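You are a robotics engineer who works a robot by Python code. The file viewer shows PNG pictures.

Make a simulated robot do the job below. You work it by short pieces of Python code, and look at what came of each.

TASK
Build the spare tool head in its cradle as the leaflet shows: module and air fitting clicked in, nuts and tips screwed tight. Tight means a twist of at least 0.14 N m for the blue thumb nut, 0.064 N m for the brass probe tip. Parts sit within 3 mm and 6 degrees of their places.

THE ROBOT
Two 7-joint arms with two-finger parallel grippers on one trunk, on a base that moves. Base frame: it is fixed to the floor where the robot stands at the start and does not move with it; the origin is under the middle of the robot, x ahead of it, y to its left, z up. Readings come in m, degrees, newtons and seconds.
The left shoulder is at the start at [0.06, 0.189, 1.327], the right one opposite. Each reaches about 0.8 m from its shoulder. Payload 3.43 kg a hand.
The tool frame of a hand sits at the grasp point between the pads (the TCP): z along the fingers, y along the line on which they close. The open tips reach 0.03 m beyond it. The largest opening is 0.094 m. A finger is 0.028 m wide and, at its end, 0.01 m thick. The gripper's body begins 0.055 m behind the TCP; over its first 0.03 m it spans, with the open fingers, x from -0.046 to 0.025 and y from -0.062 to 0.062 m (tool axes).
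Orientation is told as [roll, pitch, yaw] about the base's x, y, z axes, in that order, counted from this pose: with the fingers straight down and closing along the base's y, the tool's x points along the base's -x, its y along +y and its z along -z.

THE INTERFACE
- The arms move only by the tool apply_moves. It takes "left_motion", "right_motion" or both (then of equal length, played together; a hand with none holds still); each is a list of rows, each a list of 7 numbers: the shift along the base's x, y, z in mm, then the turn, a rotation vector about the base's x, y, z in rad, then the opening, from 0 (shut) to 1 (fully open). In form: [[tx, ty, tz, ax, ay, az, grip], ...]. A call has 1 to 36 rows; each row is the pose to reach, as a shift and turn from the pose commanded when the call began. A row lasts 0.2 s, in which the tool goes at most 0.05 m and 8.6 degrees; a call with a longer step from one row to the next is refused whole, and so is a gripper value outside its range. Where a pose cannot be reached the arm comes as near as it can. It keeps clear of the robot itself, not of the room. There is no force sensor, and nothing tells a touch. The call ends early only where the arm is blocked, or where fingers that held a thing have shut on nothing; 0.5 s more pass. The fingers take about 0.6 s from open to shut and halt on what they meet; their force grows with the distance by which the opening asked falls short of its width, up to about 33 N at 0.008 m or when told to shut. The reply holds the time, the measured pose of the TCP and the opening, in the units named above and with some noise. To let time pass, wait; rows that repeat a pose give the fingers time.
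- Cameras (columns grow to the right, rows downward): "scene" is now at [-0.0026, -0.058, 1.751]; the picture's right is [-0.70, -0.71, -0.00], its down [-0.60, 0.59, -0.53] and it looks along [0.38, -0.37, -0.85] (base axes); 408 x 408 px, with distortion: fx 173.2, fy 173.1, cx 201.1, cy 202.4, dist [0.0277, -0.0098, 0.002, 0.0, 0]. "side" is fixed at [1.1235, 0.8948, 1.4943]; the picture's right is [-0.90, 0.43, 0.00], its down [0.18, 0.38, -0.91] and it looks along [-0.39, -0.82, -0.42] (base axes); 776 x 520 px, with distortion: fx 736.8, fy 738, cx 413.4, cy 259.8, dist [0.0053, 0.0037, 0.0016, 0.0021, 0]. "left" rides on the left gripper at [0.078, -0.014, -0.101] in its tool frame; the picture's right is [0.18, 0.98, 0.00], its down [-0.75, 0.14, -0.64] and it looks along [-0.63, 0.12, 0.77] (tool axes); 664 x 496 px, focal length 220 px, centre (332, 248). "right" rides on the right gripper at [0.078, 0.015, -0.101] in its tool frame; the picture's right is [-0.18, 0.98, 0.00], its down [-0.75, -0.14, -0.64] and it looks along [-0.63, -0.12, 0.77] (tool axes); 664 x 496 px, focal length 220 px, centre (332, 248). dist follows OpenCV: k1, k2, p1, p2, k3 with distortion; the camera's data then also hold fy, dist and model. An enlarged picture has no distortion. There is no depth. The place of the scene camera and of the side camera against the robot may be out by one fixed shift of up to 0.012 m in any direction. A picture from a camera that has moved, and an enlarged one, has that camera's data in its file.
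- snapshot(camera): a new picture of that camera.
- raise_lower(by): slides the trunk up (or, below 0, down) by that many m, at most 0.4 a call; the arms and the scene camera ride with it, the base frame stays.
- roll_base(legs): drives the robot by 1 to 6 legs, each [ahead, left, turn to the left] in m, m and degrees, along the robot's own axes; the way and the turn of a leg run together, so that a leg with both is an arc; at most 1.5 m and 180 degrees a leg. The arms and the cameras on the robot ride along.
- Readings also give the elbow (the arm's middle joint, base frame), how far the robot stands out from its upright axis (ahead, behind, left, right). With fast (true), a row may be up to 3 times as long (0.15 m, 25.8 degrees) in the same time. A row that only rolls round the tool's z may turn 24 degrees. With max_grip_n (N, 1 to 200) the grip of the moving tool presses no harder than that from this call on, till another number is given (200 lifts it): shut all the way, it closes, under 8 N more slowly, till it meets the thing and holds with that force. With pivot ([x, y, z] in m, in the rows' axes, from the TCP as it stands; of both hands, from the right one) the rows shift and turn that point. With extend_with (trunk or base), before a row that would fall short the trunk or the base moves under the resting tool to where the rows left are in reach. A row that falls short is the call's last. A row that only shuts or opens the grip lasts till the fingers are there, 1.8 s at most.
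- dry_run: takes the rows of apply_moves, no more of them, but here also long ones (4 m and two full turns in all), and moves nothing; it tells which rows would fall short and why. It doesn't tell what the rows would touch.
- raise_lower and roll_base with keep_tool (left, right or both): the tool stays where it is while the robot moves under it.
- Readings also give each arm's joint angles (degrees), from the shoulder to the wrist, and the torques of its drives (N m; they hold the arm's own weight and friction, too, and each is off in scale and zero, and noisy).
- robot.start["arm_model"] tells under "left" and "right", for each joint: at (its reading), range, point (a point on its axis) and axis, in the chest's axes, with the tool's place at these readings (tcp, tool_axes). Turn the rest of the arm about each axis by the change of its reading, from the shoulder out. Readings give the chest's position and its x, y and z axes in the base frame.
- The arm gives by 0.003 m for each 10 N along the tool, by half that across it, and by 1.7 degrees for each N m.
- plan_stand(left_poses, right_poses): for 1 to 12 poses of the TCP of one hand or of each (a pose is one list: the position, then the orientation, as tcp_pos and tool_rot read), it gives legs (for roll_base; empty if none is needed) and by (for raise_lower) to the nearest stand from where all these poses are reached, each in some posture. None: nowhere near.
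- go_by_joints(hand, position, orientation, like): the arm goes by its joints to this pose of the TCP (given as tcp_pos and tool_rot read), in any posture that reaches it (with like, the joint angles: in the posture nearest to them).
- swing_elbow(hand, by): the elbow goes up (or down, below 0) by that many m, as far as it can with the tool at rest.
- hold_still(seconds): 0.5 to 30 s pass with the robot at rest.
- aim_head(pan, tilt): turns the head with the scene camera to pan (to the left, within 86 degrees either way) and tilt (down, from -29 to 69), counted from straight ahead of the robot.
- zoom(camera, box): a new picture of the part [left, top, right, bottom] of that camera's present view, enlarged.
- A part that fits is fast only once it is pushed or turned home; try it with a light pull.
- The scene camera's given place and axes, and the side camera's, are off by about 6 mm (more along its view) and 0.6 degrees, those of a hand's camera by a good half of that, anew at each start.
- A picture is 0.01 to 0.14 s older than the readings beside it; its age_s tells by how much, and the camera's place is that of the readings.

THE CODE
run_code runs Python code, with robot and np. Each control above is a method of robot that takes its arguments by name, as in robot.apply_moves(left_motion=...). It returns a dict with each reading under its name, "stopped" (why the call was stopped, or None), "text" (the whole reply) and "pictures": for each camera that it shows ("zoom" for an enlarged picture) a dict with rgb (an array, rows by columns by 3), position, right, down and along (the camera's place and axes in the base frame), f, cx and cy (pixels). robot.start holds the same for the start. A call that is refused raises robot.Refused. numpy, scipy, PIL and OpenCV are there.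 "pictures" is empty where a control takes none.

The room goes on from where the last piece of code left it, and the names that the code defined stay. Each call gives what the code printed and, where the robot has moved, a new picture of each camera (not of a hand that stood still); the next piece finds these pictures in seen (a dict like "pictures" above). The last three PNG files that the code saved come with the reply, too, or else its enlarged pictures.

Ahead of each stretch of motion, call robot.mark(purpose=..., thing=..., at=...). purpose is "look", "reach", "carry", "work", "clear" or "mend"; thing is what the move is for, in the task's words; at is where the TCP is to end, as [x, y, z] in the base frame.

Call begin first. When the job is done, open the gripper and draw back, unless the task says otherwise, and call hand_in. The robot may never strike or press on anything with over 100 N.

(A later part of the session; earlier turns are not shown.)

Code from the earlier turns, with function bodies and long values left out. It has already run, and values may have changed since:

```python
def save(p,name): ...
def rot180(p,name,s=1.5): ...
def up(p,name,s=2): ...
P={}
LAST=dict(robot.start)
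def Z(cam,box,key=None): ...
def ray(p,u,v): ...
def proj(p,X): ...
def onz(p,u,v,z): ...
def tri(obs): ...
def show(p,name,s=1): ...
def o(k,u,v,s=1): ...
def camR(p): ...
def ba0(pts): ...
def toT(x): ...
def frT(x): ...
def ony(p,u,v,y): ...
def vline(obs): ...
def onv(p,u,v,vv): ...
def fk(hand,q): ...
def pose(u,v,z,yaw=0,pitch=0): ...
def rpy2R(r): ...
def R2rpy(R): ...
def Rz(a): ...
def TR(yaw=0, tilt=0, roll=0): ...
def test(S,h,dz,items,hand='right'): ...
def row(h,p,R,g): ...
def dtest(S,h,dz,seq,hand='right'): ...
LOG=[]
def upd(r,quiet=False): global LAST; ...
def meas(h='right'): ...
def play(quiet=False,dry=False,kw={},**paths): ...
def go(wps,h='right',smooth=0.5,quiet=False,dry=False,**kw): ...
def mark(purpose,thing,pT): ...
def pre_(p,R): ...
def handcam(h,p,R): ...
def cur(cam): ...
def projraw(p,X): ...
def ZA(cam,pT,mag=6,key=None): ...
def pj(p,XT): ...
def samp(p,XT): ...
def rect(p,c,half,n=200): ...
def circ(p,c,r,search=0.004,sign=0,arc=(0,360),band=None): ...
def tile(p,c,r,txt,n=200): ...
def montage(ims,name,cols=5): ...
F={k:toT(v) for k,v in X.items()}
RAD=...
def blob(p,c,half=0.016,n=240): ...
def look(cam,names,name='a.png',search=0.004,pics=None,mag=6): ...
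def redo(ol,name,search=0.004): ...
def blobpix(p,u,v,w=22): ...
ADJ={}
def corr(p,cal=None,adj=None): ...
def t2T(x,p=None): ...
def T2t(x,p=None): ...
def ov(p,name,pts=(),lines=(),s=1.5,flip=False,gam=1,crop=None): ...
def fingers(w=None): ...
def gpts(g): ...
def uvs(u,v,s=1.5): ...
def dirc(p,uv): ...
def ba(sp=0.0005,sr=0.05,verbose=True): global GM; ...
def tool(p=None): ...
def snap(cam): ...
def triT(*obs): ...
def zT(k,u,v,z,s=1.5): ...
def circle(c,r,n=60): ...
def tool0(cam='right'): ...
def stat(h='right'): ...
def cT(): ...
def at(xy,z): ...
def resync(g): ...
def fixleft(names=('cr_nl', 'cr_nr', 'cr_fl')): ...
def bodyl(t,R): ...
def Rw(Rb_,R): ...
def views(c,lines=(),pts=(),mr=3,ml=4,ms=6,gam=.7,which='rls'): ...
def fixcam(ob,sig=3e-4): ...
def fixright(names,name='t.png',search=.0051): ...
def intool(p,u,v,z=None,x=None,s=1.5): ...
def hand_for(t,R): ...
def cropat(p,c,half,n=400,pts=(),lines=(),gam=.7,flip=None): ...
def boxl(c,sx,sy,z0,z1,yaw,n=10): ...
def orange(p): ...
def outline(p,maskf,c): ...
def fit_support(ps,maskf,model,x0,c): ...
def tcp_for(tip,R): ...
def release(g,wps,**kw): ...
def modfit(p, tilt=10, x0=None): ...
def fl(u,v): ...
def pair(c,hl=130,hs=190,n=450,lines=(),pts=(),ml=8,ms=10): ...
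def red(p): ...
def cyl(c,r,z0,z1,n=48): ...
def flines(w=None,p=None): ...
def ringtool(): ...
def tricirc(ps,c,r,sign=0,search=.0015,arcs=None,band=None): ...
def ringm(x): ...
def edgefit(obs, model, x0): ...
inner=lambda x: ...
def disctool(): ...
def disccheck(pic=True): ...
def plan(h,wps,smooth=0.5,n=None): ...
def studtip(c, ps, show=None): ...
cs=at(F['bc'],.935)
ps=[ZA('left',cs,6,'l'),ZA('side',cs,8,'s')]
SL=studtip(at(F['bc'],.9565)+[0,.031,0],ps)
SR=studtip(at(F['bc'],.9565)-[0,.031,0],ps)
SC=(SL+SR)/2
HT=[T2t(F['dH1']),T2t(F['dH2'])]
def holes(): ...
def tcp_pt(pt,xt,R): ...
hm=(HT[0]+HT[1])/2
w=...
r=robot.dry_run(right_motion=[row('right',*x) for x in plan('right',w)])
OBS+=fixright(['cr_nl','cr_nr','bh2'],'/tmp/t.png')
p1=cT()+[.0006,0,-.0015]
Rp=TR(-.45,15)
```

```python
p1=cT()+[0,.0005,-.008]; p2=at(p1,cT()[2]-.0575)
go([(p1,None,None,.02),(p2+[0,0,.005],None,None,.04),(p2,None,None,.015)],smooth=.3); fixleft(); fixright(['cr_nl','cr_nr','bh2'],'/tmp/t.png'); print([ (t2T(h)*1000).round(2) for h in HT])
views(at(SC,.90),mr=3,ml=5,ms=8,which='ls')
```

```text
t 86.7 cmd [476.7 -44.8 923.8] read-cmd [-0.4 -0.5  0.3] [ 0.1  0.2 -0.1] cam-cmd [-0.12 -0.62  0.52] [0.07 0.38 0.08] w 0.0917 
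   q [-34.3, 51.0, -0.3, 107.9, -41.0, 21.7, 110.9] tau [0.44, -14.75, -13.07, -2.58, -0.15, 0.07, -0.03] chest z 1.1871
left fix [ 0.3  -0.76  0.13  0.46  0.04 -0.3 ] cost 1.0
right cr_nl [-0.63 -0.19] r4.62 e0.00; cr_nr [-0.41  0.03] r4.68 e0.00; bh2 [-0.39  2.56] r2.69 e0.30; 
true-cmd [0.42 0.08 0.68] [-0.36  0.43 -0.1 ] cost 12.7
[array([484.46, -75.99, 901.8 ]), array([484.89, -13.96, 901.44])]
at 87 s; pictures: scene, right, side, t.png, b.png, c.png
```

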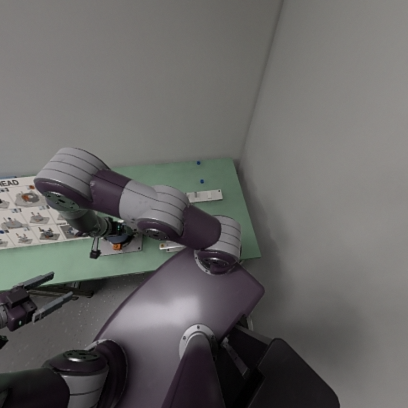

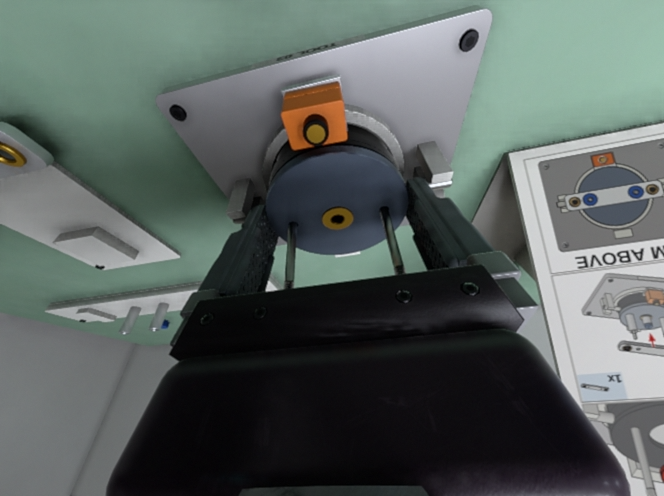

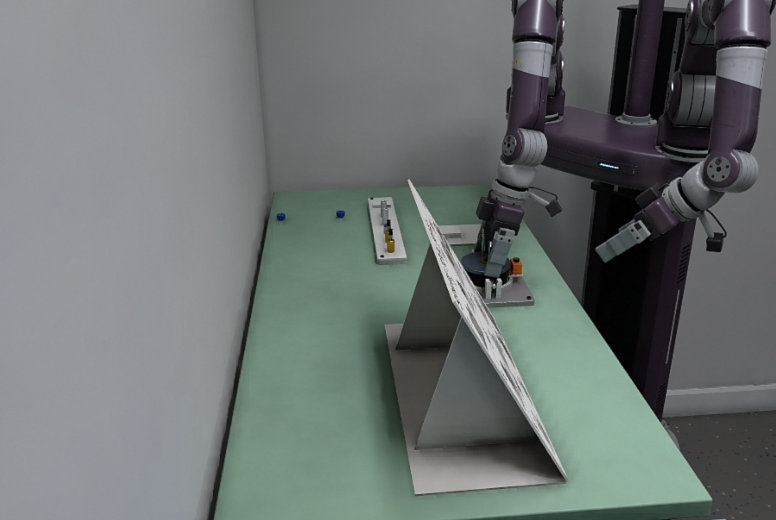

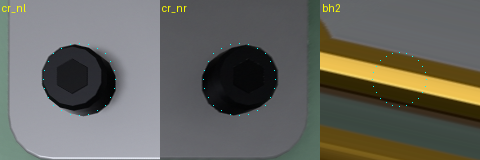

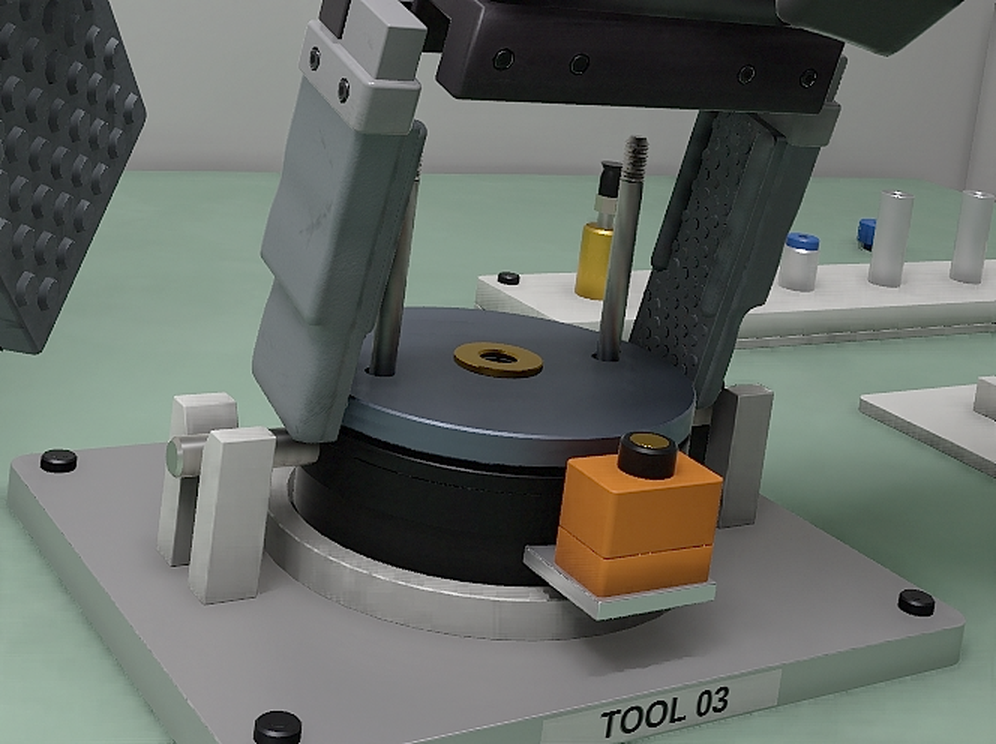

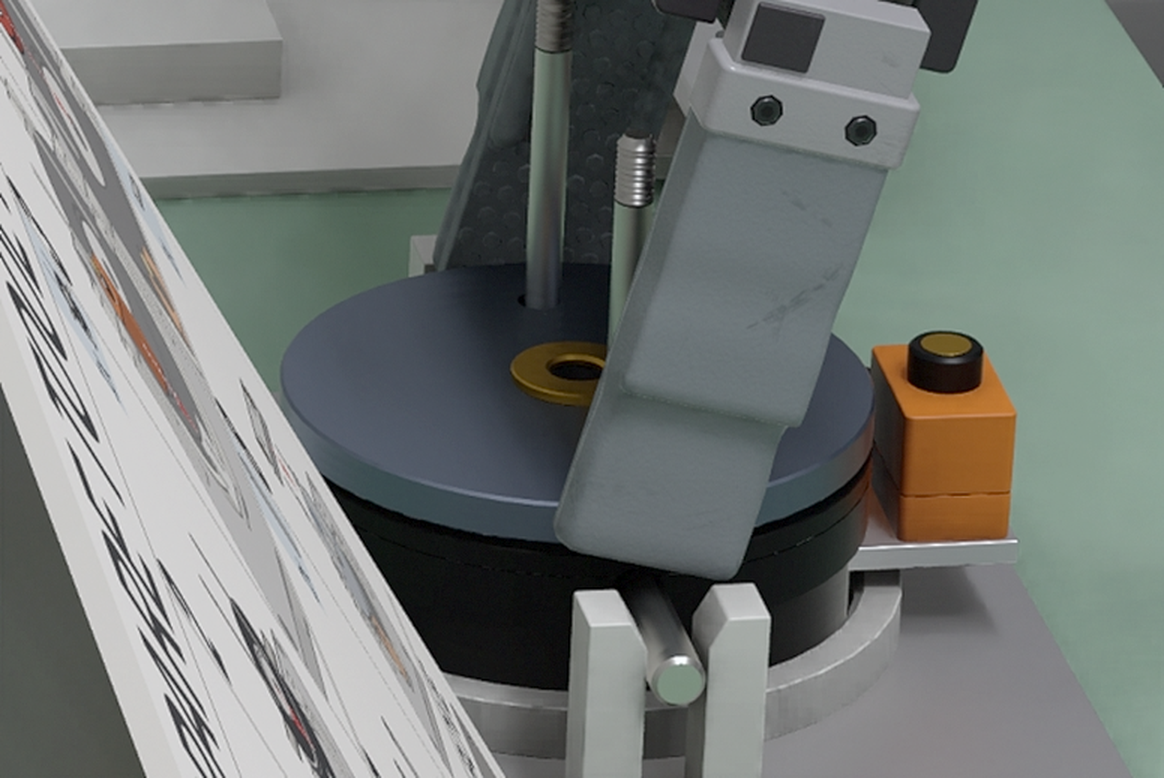

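```python
go([(cT()+[-.0005,0,-.0016],None,None,.01)],smooth=.2)
pc_=cT()+[-.022,0,.008]; mark('clear','cover disc',at(pc_,1.0))
release(1.0,[(cT()+[-.016,0,.0005],None,None,.03),(pc_,None,None,.05),(at(pc_,1.0),TR(-5,10),None,.13)]); fixleft(); OBS+=fixright(['cr_nl','cr_nr','bh2'],'/tmp/t.png')
def blue(p):
    a=p['rgb'].astype(float); return (a[...,2]>1.45*a[...,1])&(a[...,2]>1.8*a[...,0])&(a[...,2]>22)
ps=[P['r19_fit'],P['r27_fit'],P['r1_fit'],ZA('left',F['fit'],10,'l_fit')]
fx=fit_support(ps,blue,lambda x:np.concatenate(cyl(x[:2],*x[2:])),[.653,-.297,.0055,.880,.884],F['fit']+[0,0,.003])
montage([cropat(p,at(fx,.874),h,330,lines=cyl(fx[:2],*fx[2:],n=20)+cyl(fx[:2],.0068,.8635,fx[3],20)) for p,h in zip(ps,(150,90,70,70))],'a.png',4)
views(at(SC,.90),cyl(SC,.047,.8923,.8993),ml=5,ms=8,which='l')
```

```text
t 87.3 cmd [476.2 -44.8 922.2] read-cmd [ 0.7 -1.3  1.4] [ 0.   0.2 -0.1] cam-cmd [ 1.36 -2.79  0.83] [ 0.05  0.21 -0.02] w 0.0917 
   q [-34.4, 51.2, -0.2, 107.7, -41.1, 21.8, 111.1] tau [-0.62, -13.15, -12.14, -3.22, -0.05, -0.16, -0.06] chest z 1.1872
t 89.7 cmd [ 454.2  -44.8 1000. ] read-cmd [-0.3 -1.1  0.1] [ 0.3 -0.   0. ] cam-cmd [-0.17 -0.85 -0.27] [0.14 0.05 0.11] w 0.0939 
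   q [-35.2, 41.3, -4.5, 111.3, -19.1, 30.9, 94.4] tau [-0.13, -12.16, -11.82, -3.47, -0.05, 0.06, -0.07] chest z 1.1872
left fix [ 0.18 -0.68  0.04  0.4   0.3  -0.44] cost 0.8
right cr_nl [-0.87 -0.4 ] r4.38 e0.00; cr_nr [-0.53  0.19] r4.48 e0.00; bh2 [-0.24  0.47] r3.41 e0.01; 
true-cmd [ 0.25 -0.9   0.55] [0.2  0.02 0.  ] cost 1.4
fit [ 0.6528 -0.2965  0.0065  0.8807  0.8846] rms px 0.85
at 90 s; pictures: scene, right, side, t.png, a.png, b.png
```

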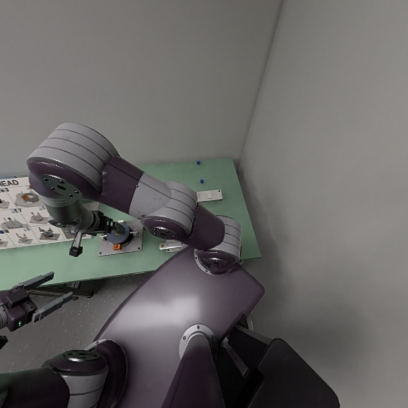

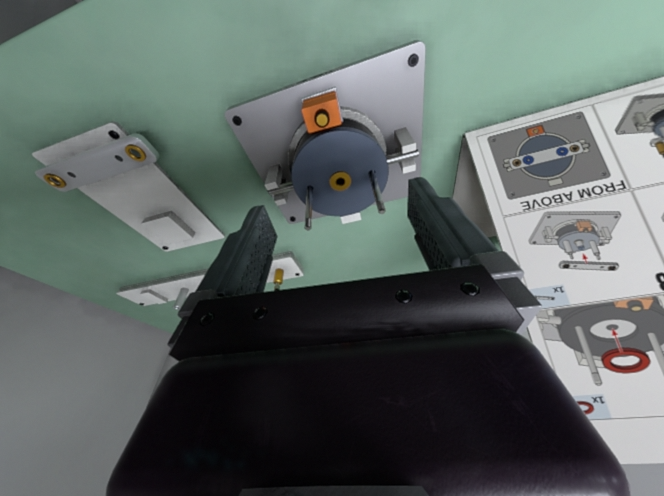

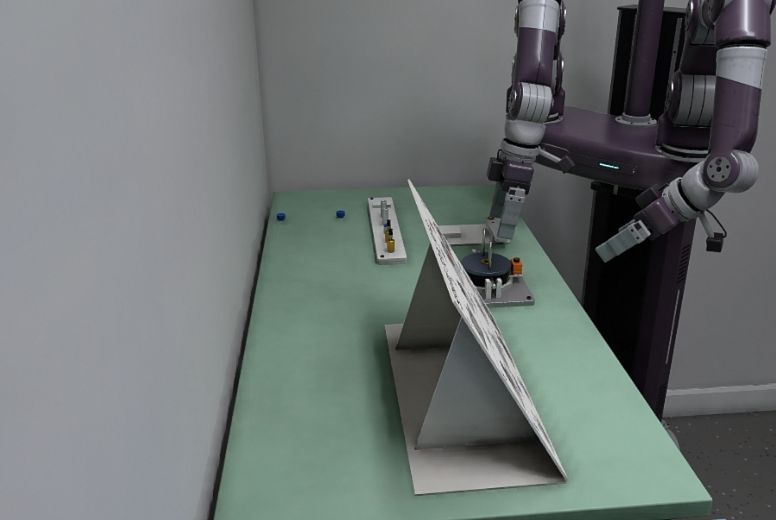

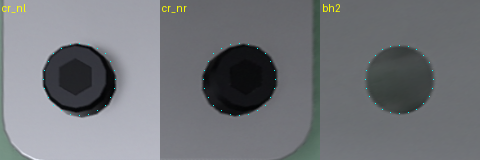

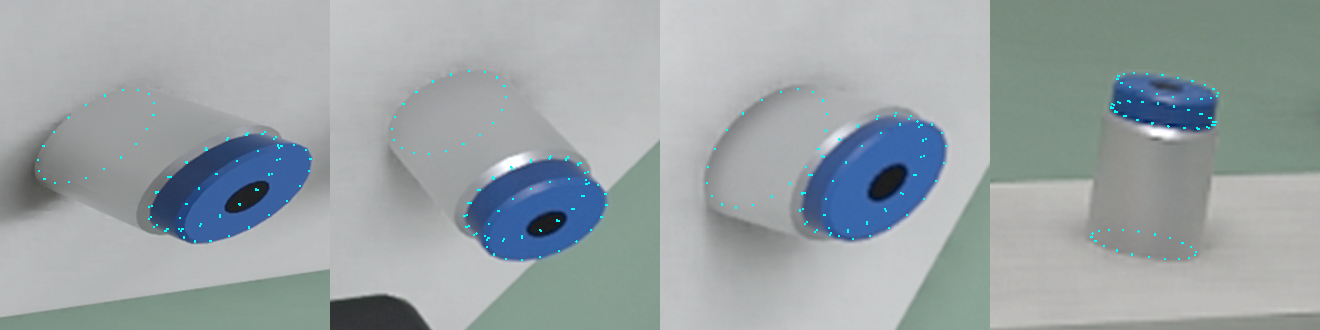

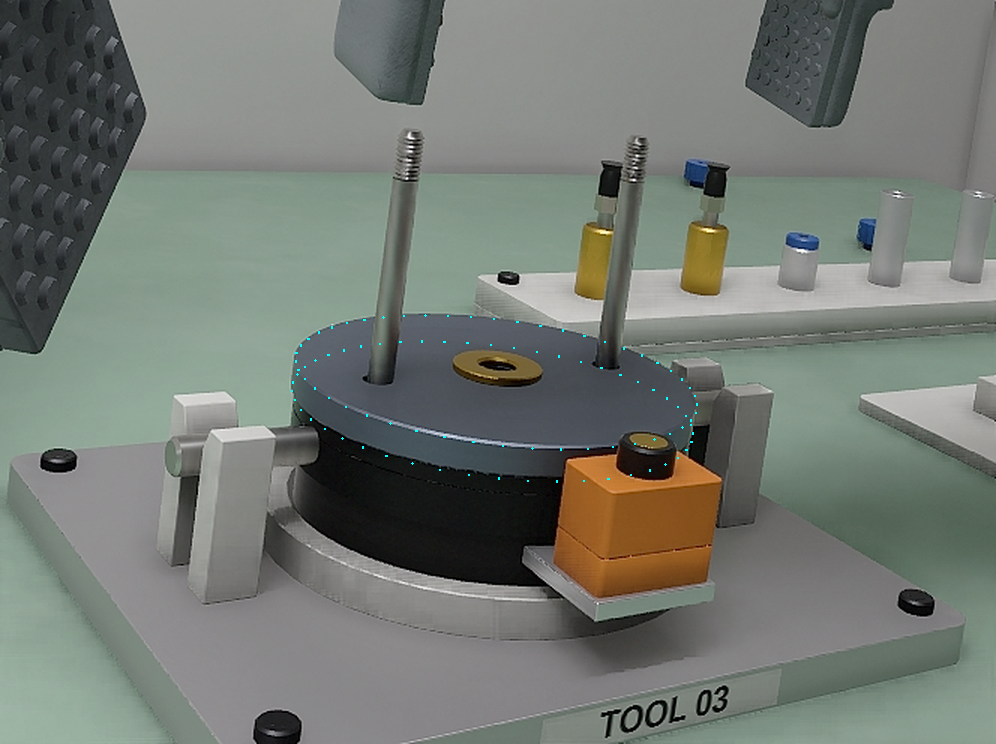

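```python
def brass(p):
    a=p['rgb'].astype(float); return (a[...,0]>1.5*a[...,2]+4)&(a[...,1]>1.25*a[...,2]+2)&(a[...,0]>1.05*a[...,1])&(a[...,0]<1.75*a[...,1])
cb=at(SC,.90); ps=[ZA('right',cb,6),ZA('left',cb,10),ZA('side',cb,12)]
bx=fit_support(ps,brass,lambda x:np.concatenate(cyl(x[:2],*x[2:])),[.484,-.0455,.0105,.8993,.9008],cb)
pF=at(fx,.8975); mark('reach','air fitting',pF)
go([([.52,-.14,1.0],TR(-22,5),.6,.2),(at(fx,.958),TR(-60),.30,.2),(pF+[0,0,.002],None,None,.09)])
OBS+=fixright(['rack_l'],'t.png'); 
def capfit(z0):
    c=t2T([0,0,z0]); p=ZA('right',c,6,'r'); cc,r,e=circ(p,c,.0023,.003,1); print('cap hole in tool',(T2t(cc)*1000).round(2),round(r*1000,2),round(e,2)); return cc
p=ZA('right',at(fx,.88),6,'r'); cc,r,e=circ(p,at(fx,.8846),.0023,.003,1); print(cc,r,e,T2t(cc)*1000)
ov(p,'a.png',[],cyl(fx[:2],*fx[2:],n=20))
```

```text
fit [ 0.4838 -0.0451  0.0103  0.8999  0.9016] rms px 8.23
t 93.5 cmd [ 652.8 -296.5  899.5] read-cmd [ 1.4  2.  -1.5] [-0.1 -0.2  0.1] cam-cmd [ 0.75  1.35 -0.63] [-0.03 -0.05  0.03] w 0.0277 
   q [17.1, 49.2, 5.2, 110.1, -0.4, 15.4, 81.0] tau [-0.37, -13.41, -11.23, -1.81, -0.03, 0.0, 0.0] chest z 1.1877
right rack_l [-12.57  -8.73] r13.10 e0.00; 
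true-cmd [12.45  9.08  2.38] [ 0.01 -0.08  0.03] cost 29.6
[ 0.6542 -0.2973  0.8846] 0.002562376539120307 0.26584942411194745 [ -3.0419 -14.4909  17.2667]
at 94 s; pictures: scene, right, side, t.png, a.png
```

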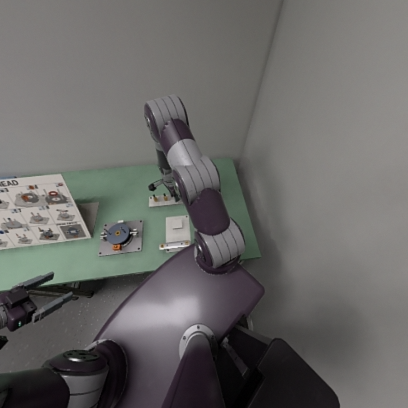

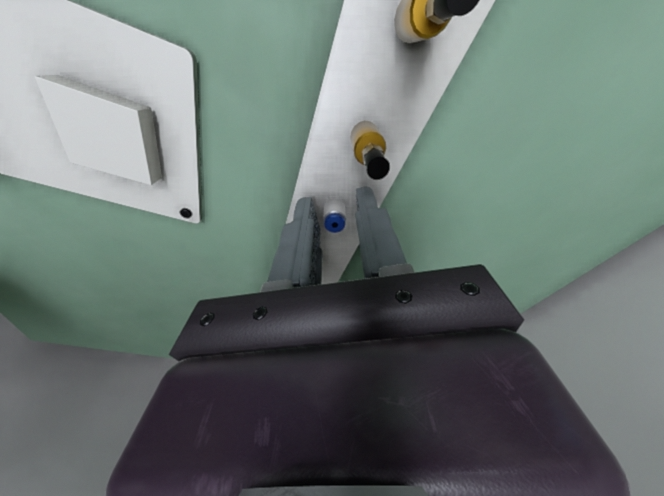

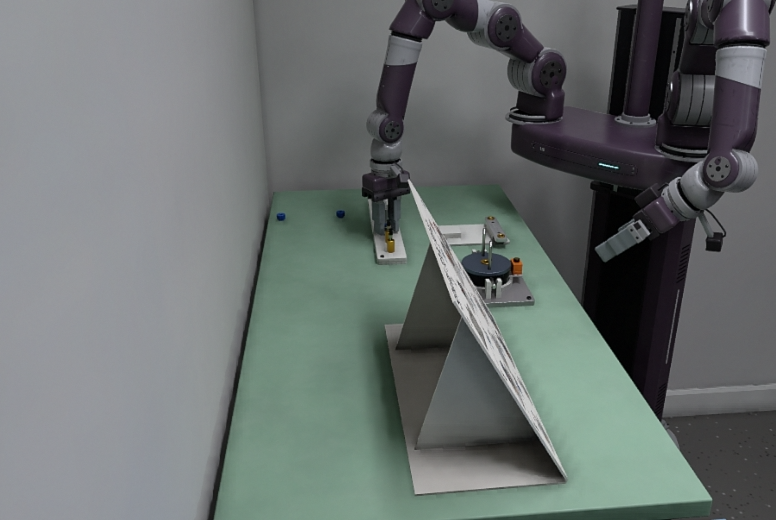

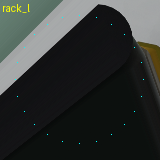

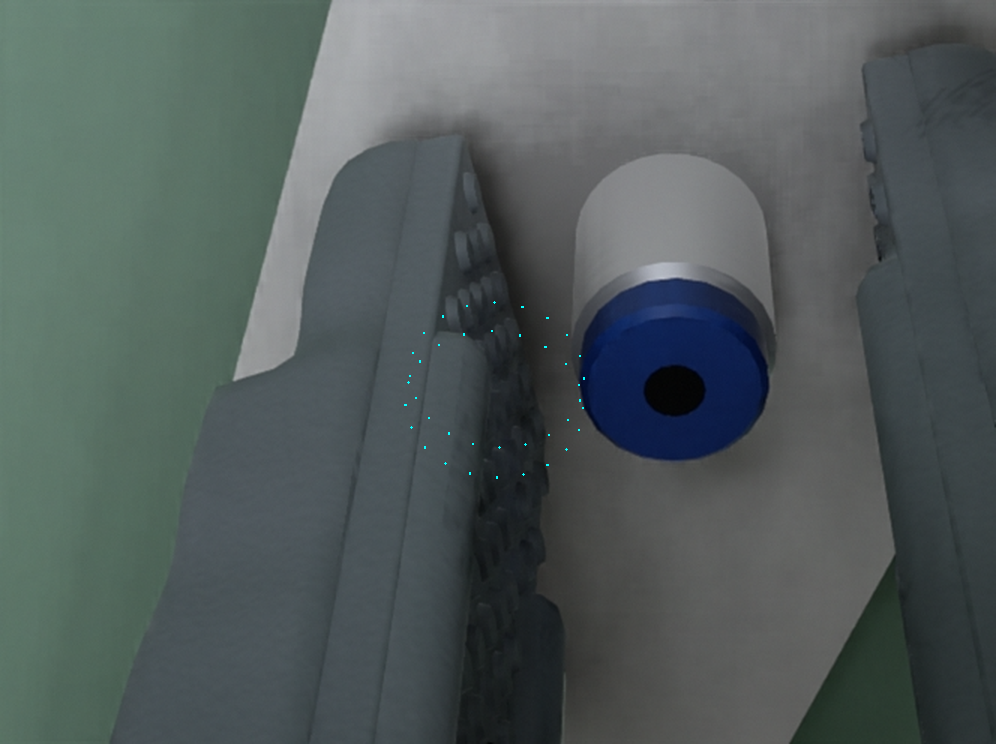

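```python
OBS.pop()
def look(cam,names,name='/tmp/t.jpg',search=0.004,pics=None,mag=6):
    out=[];s=''
    for n in names:
        H,W=cur(cam)['rgb'].shape[:2];u,v=projraw(cur(cam),frT(F[n]))
        if not(8<u<W-8 and 8<v<H-8): s+=n+' out; ';continue
        p=ZA(cam,F[n],mag); isb=n[:3] in('cr_','rac','tra')
        c,r,e=blob(p,F[n],0.016) if isb else circ(p,F[n],RAD[n][0],search,RAD[n][1])
        ok=np.linalg.norm(c-F[n])<.0055 and ((.0038<r<.0065) if isb else (abs(r-RAD[n][0])<.0004 and e<.1))
        if ok: out.append((n,p,pj(p,c)))
        else: s+=f"{n} BAD {((c-F[n])*1000)[:2].round(2)} r{r*1000:.2f} e{e:.2f}; "
    if s: print(cam,s)
    return out
def fixright(names,name=None,search=.004):
    ADJ.pop(('right',len(LOG)),None); ob=look('right',names,search=search)
    if ob: fixcam(ob)
    return ob
F['cap']=at(fx,.8846);RAD['cap']=(.0022,1); fixright(['cap'])
for n in('tip1','tip2'): ZA('right',F[n]-[0,0,.02],3,'r41_'+n)
d=pF-tool()[0]; print(d*1000); assert np.linalg.norm(d)<.005
go([(cT()+d,None,.22,.01),(None,None,.05)],smooth=.3); fixright(['cap']); capT=T2t(F['cap']); print(capT*1000)
assert .013<LAST['right_grip_width']<.016
BC=at(SC,.9012)+[.0002,0,0]
pFh=at(BC,.9012+.0211+.014)+[0,0,capT[2]]; mark('carry','air fitting',pFh-[0,0,.014])
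go([(cT()+[0,0,.015],None,None,.04),(cT()+[0,0,.075],None,None,.13),(at(BC,1.015)+[.02,-.025,0],TR(-66),None,.2),(at(BC,1.005),None,None,.12),(pFh,None,None,.08)])
fixleft(); OBS+=fixright(['cr_nl','cr_fl','cr_nr']); capfit(capT[2])
views(BC+[0,0,.008],[np.linspace(BC,BC+[0,0,.036],19)],mr=5,ml=10,ms=12)
```

```text
true-cmd [ 1.2   1.5  -0.62] [-0.03 -0.05  0.03] cost 0.1
[-1.2001 -1.4985 -1.383 ]
t 94.9 cmd [ 651.6 -297.9  898.1] read-cmd [-0.2  1.7 -1.2] [-0.1 -0.2  0.2] cam-cmd [-0.36  0.59 -0.05] [-0.01 -0.12  0.28] w 0.0135 
   q [17.3, 49.1, 5.5, 110.6, -0.3, 14.6, 80.7] tau [0.58, -12.07, -9.12, -0.49, -0.07, 0.39, -0.08] chest z 1.1877
true-cmd [ 0.89  1.97 -0.64] [ 0.01 -0.13  0.3 ] cost 1.7
[-0.558   0.0055 12.8785]
t 99.2 cmd [483.9 -45.4 949.2] read-cmd [-2.1  0.6  0.2] [-0.1 -0.   0.3] cam-cmd [-1.94  0.49 -0.2 ] [-0.03 -0.1   0.32] w 0.0135 
   q [-27.0, 46.6, 3.3, 100.8, -0.2, 29.3, 130.7] tau [-0.25, -14.19, -12.88, -2.82, -0.03, -0.05, -0.04] chest z 1.187
left fix [ 0.3  -0.56 -0.52  0.64  0.1  -0.73] cost 1.6
true-cmd [-1.85  1.01  0.15] [-0.05 -0.07  0.27] cost 1.0
cap hole in tool [-0.52 -0.   12.88] 2.19 0.01
at 99 s; pictures: scene, right, side, a.png, b.png, c.png
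```

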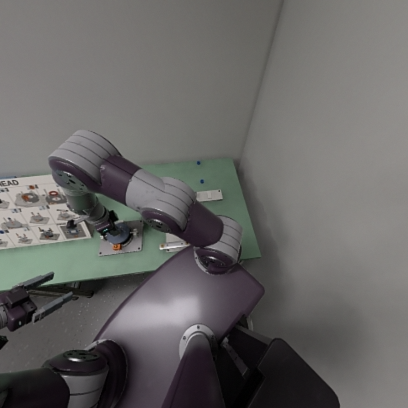

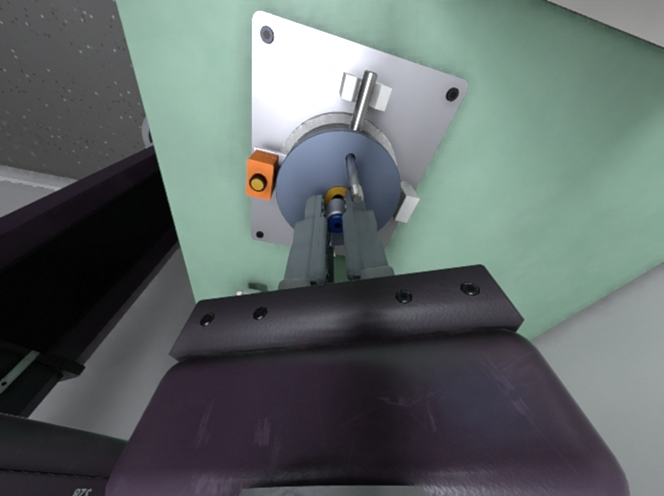

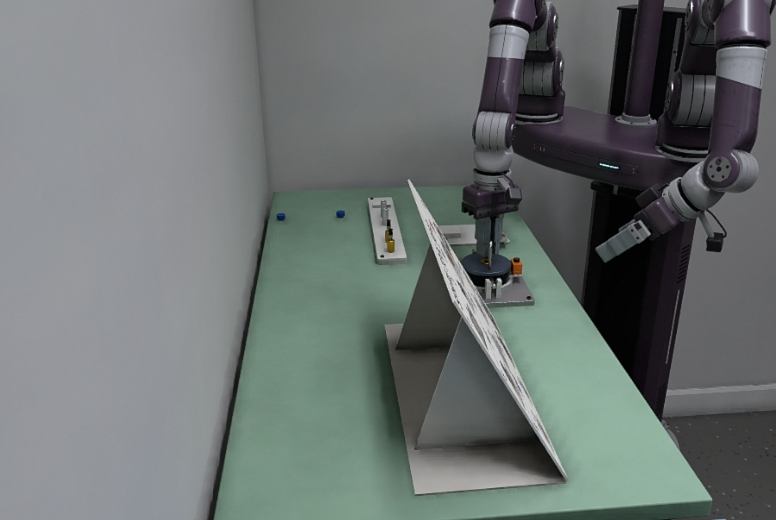

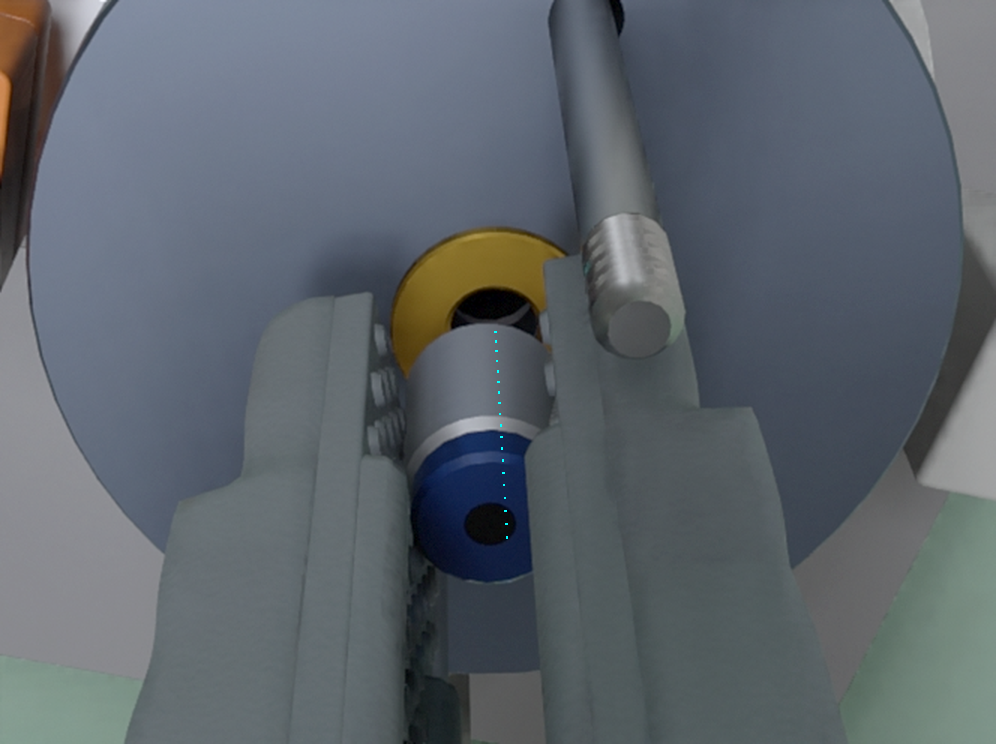

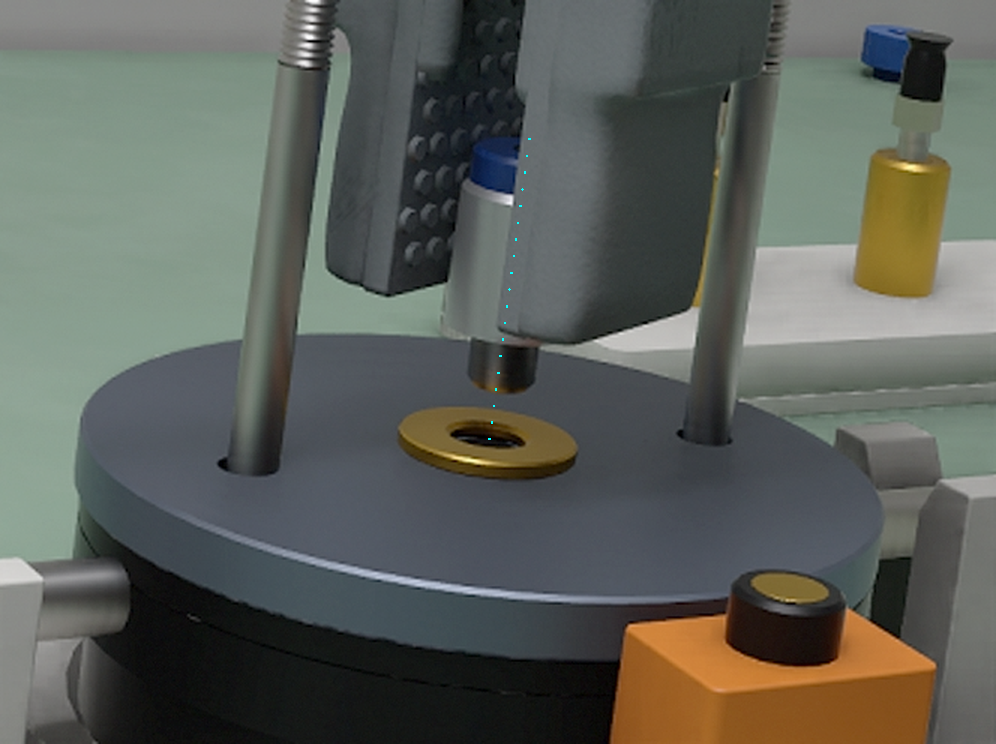

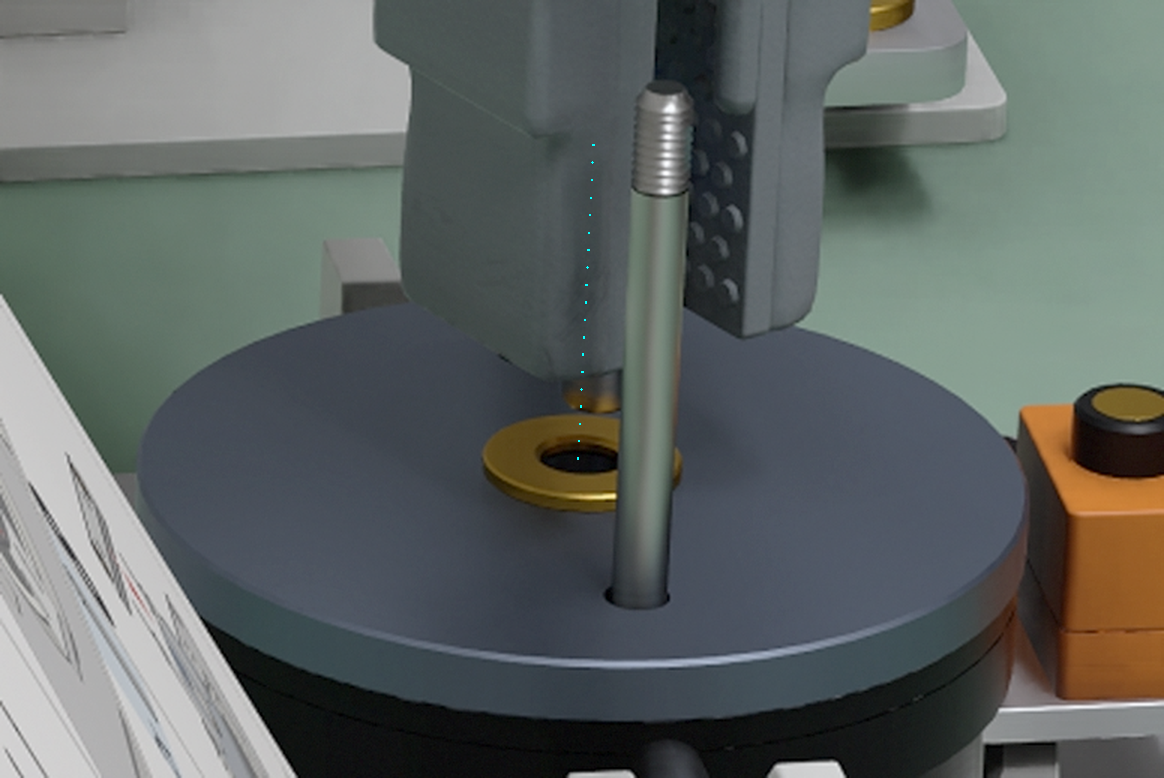

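```python
BC=triT(('l',*fl(487.5,437)),('s',582,457,1.5)); sb=triT(('l',*fl(501,384)),('s',598,399,1.5)); sbT=T2t(sb); print(sbT*1000,t2T([capT[0],0,sbT[2]])*1000)
print(circ(P['r'],BC,.0102,.001,0,(30,180)))
d=BC-t2T([capT[0],0,sbT[2]]); d[2]+=.001; print(d*1000); assert np.linalg.norm(d[:2])<.003
go([(cT()+d,None,None,.015)],smooth=.2); fixleft(); fixright(['cr_nl','cr_fl','cr_nr']); print((BC-t2T([capT[0],0,sbT[2]]))*1000)
montage(pair(BC+[0,0,.005],110,130,500,lines=[np.linspace(BC,BC+[0,0,.036],19)],ml=10,ms=12),'b.png',2)
```

```text
[483.58 -45.   901.48] [0.03, 0.03]
[482.19 -44.94 908.24] [0.05, 0.05]
[-0.5349 -0.1481 41.0858] [482.3307 -44.8991 908.2439]
(array([ 0.4834, -0.0445,  0.9015]), np.float64(0.010243783294201652), 0.07695257619474549)
[ 1.2453 -0.1006 -5.7662]
t 100.0 cmd [485.1 -45.5 943.4] read-cmd [-2.4  1.3 -0.7] [-0.1 -0.1  0.3] cam-cmd [-0.9  -1.09  0.28] [-0.04 -0.12  0.31] w 0.0135 
   q [-26.7, 47.3, 3.6, 100.4, -0.2, 28.6, 130.4] tau [-0.19, -13.89, -12.52, -2.86, -0.07, -0.09, 0.02] chest z 1.187
left fix [ 0.26 -0.55 -0.59  0.65  0.18 -0.83] cost 1.7
true-cmd [-0.9   0.42 -0.01] [-0.03 -0.1   0.26] cost 1.8
[-0.9744  0.5746 -0.84  ]
at 100 s; pictures: scene, right, side, b.png
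```

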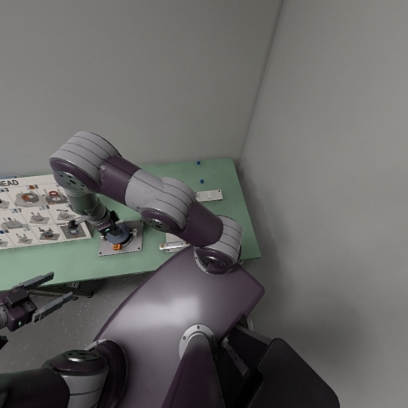

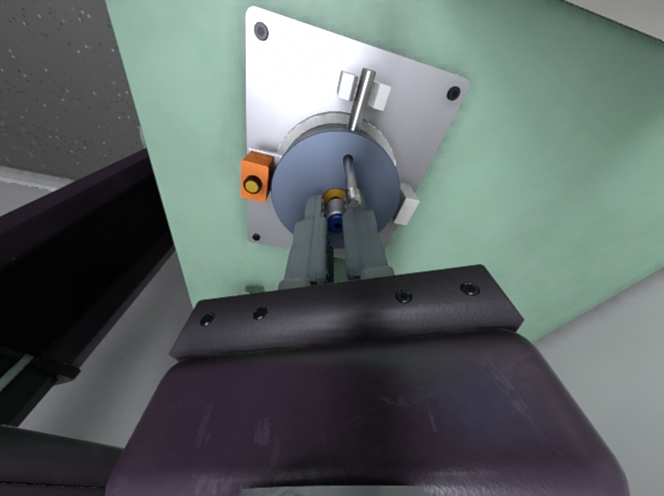

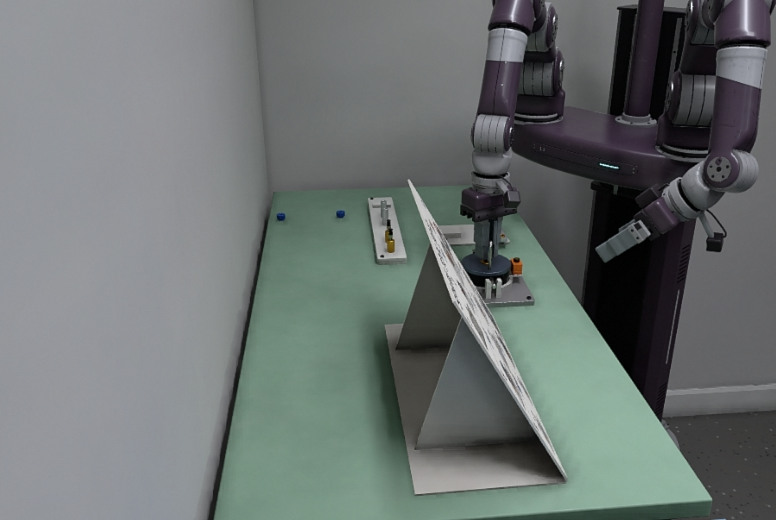

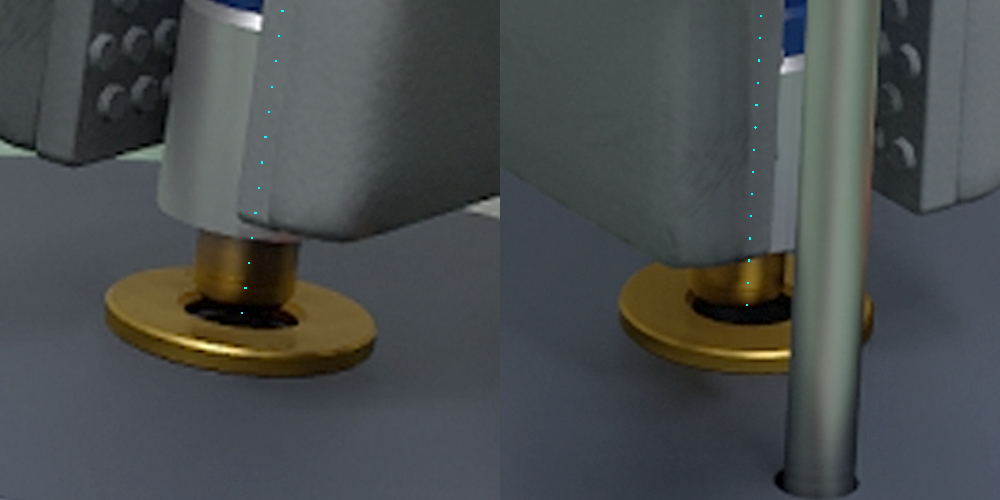

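```python
p1=cT()+[-.0008,.0005,-.0005]; pN_=at(p1,cT()[2]-.00084-.0071)
mark('work','air fitting',pN_-[0,0,.003])
go([(p1,None,None,.004),(pN_-[0,0,.003],None,None,.013)],smooth=.2); fixleft(); fixright(['cr_nl','cr_fl','cr_nr']); print((BC-t2T([capT[0],0,sbT[2]]))*1000); capfit(capT[2])
montage(pair(BC+[0,0,.005],110,130,500,lines=[np.linspace(BC,BC+[0,0,.036],19)],ml=10,ms=12),'b.png',2)
```

```text
t 101.6 cmd [484.3 -45.  932.5] read-cmd [-1.3  0.2  2.4] [-0.2 -0.1  0.3] cam-cmd [-0.92 -0.27  3.77] [-0.15 -0.11  0.41] w 0.0135 
   q [-26.8, 48.4, 3.9, 99.6, -0.2, 28.1, 130.6] tau [-0.91, -10.83, -10.74, -2.81, -0.01, -0.66, 0.01] chest z 1.1882
left fix [ 0.31 -0.51 -0.59  0.66  0.11 -0.81] cost 1.8
true-cmd [-1.02  0.56  3.53] [-0.14 -0.09  0.28] cost 2.5
[-0.0417  0.0178  6.5585]
cap hole in tool [-0.52 -0.   12.88] 2.19 0.02
at 102 s; pictures: scene, right, side, b.png
```

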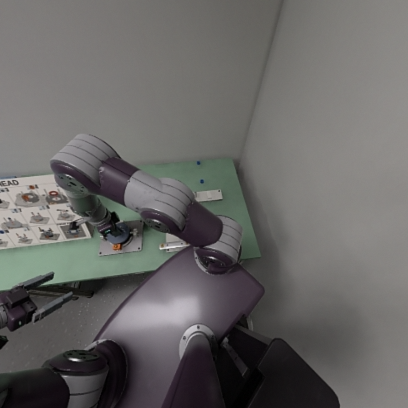

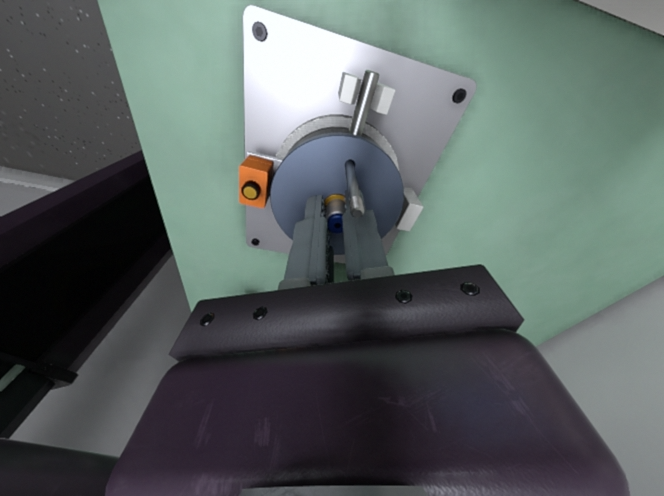

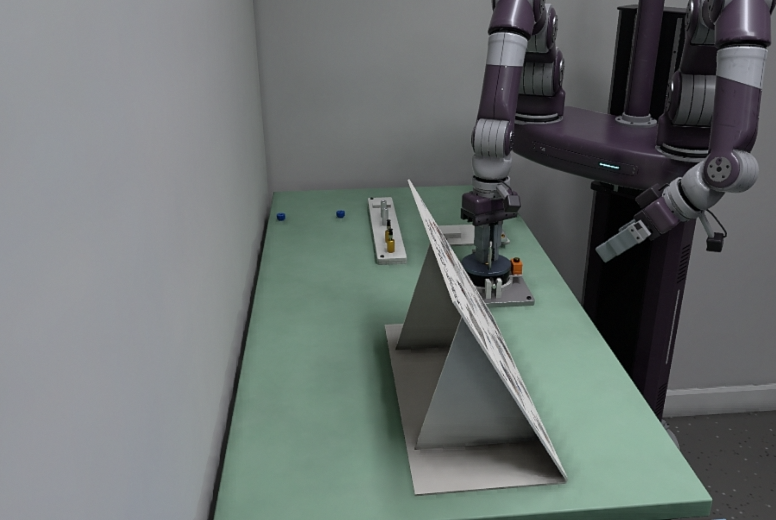

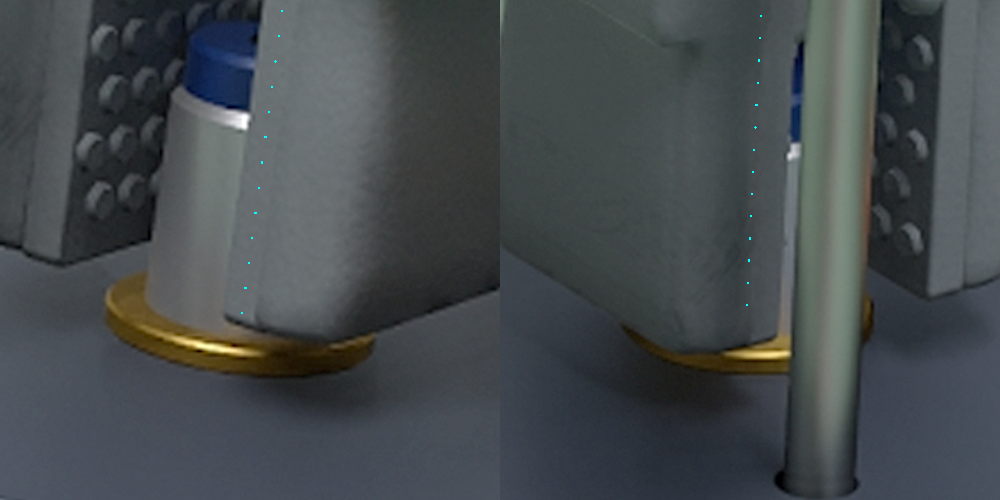

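```python
pN_=cT()+[0,0,.0035]; L=cyl(BC,.047,.8927,.8997)+[circle(BC,.0103,20)]
mark('work','air fitting',pN_-[0,0,.0065])
go([(pN_-[0,0,.0065],None,None,.015)],smooth=.2); fixleft(); fixright(['cr_nl','cr_fl','cr_nr']); print((BC-t2T([capT[0],0,sbT[2]]))*1000); ims=pair(BC,200,250,500,lines=L,ml=8,ms=10)
mark('work','air fitting',pN_+[0,0,.0025])
go([(pN_+[0,0,.0025],None,None,.015)],smooth=.2); fixleft(); fixright(['cr_nl','cr_fl','cr_nr']); print((BC-t2T([capT[0],0,sbT[2]]))*1000); ims+=pair(BC,200,250,500,lines=L,ml=8,ms=10); capfit(capT[2])
montage(ims,'a.png',2)
```

```text
t 102.1 cmd [484.3 -45.  929.5] read-cmd [-1.4  0.1  5.3] [-0.1 -0.2  0.3] cam-cmd [-0.93 -0.24  6.73] [-0.11 -0.16  0.41] w 0.0135 
   q [-26.8, 48.6, 3.9, 99.4, -0.3, 28.2, 130.6] tau [-0.8, -7.98, -7.11, -2.21, -0.03, -1.14, 0.03] chest z 1.1893
left fix [ 0.45 -0.1  -0.14 -0.03 -0.34  0.42] cost 0.7
true-cmd [-1.02  0.56  6.51] [-0.13 -0.13  0.28] cost 2.1
[-0.0666  0.0058  6.5745]
t 103.2 cmd [484.3 -45.  938.5] read-cmd [-2.1  0.6 -0.8] [-0.1 -0.   0.3] cam-cmd [-1.04 -0.02  0.53] [-0.04 -0.16  0.28] w 0.0135 
   q [-26.9, 47.8, 3.9, 99.9, -0.2, 28.3, 130.6] tau [-0.26, -15.04, -13.77, -3.3, 0.0, -0.28, 0.03] chest z 1.1884
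left fix [-0.1   0.16  0.65  0.37 -0.21  0.34] cost 1.1
true-cmd [-0.95  0.66  0.38] [-0.09 -0.11  0.3 ] cost 1.4
[-0.1286 -0.126   3.7104]
cap hole in tool [-0.52  0.01 12.88] 2.19 0.02
at 103 s; pictures: scene, side, a.png
```

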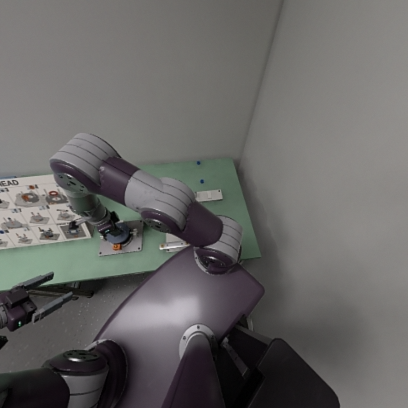

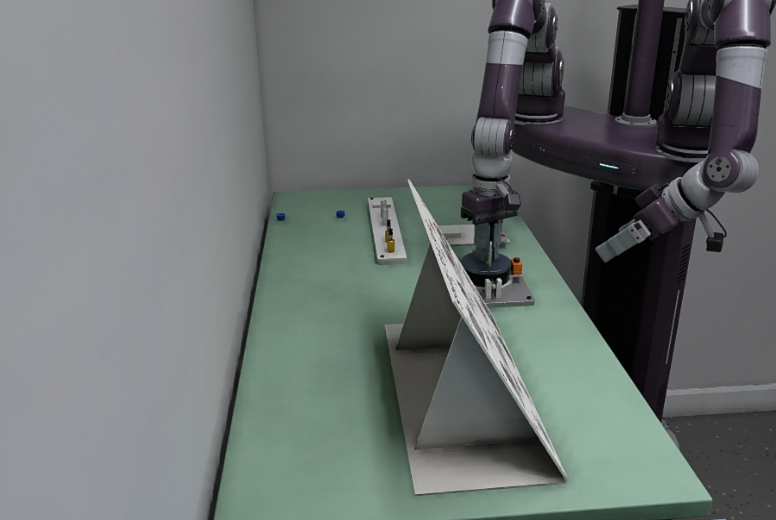

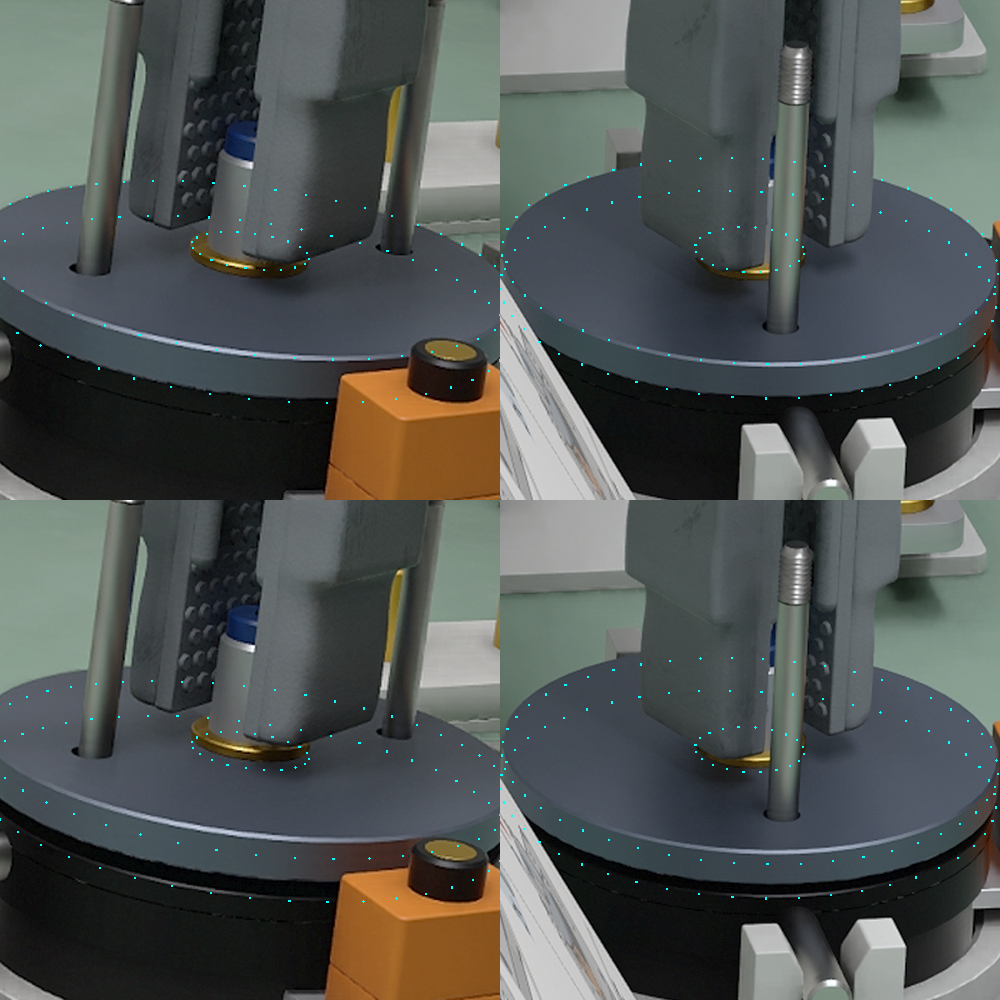

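```python
go([(cT()-[0,0,.0031],None,None,.015)],smooth=.2,quiet=True)
mark('clear','air fitting',at(BC,1.0)); release(.24,[(at(cT(),1.0),None,None,.14)])
fixleft(); OBS+=fixright(['cr_nl','cr_fl','cr_nr'])
def reach_spacer(n):
    pS=at(F[n],.913); mark('reach','spacer sleeve',pS)
    go([([.52,-.125,1.0],None,None,.2),(at(pS,.965),TR(-66),.29,.2),(pS+[0,0,.002],None,None,.09)])
    ob=fixright([n]); assert ob
    d=pS-tool()[0]; print(d*1000); assert np.linalg.norm(d)<.005
    go([(cT()+d,None,.21,.01),(None,None,.03)],smooth=.3); fixright([n]); print(T2t(F[n])*1000); return T2t(F[n])
spT=reach_spacer('sp1')
fixleft(); ps=[ZA('left',cs,6,'l'),ZA('side',cs,8,'s')]
SL=studtip(SL,ps); SR=studtip(SR,ps)
views(F['sp1'],mr=5,which='r'); views(at(SC,.91),L,ml=5,which='l')
```

```text
t 106.5 cmd [ 484.3  -45.  1000. ] read-cmd [-1.4  1.9 -0.9] [-0.1 -0.  -0.2] cam-cmd [-1.28  0.97 -0.59] [-0.21 -0.08 -0.13] w 0.0225 
   q [-27.0, 40.7, 1.6, 101.5, -0.2, 36.3, 131.2] tau [-0.12, -12.75, -12.93, -3.65, 0.02, -0.01, -0.08] chest z 1.1885
left fix [-0.21  0.16  0.62  0.27 -0.04  0.37] cost 1.0
true-cmd [-1.33  1.88 -0.12] [-0.21 -0.07 -0.2 ] cost 1.0
t 110.4 cmd [ 652.8 -346.6  915. ] read-cmd [-1.7 -0.7 -0.2] [ 0.   0.  -0.2] cam-cmd [ 0.57 -2.71  0.76] [-0.04 -0.01 -0.17] w 0.0273 
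   q [24.9, 40.9, 13.6, 110.2, -0.2, 15.2, 79.3] tau [-0.44, -12.55, -11.12, -1.72, -0.04, -0.03, 0.01] chest z 1.1878
true-cmd [-0.15 -1.35 -0.33] [-0.02 -0.   -0.17] cost 1.5
[ 0.1528  1.3451 -1.6669]
t 111.8 cmd [ 652.9 -345.2  913.3] read-cmd [-0.2 -0.5 -0.2] [-0.2  0.  -0.2] cam-cmd [-0.91 -0.44  0.04] [-0.21  0.03 -0.25] w 0.0131 
   q [24.5, 41.2, 13.6, 109.8, -1.1, 15.4, 80.6] tau [-0.9, -11.54, -10.05, -1.64, 0.15, -0.08, -0.09] chest z 1.1878
true-cmd [-0.11 -1.39  0.86] [-0.23  0.01 -0.25] cost 1.0
[ 0.0987 -0.0006 11.9356]
left fix [-0.15  0.05  1.2  -0.08 -0.02 -0.37] cost 1.9
[483.83 -14.41] [-0. -0.]
[483.43 -76.4 ] [0. 0.]
at 112 s; pictures: scene, right, side, a.png, b.png
```

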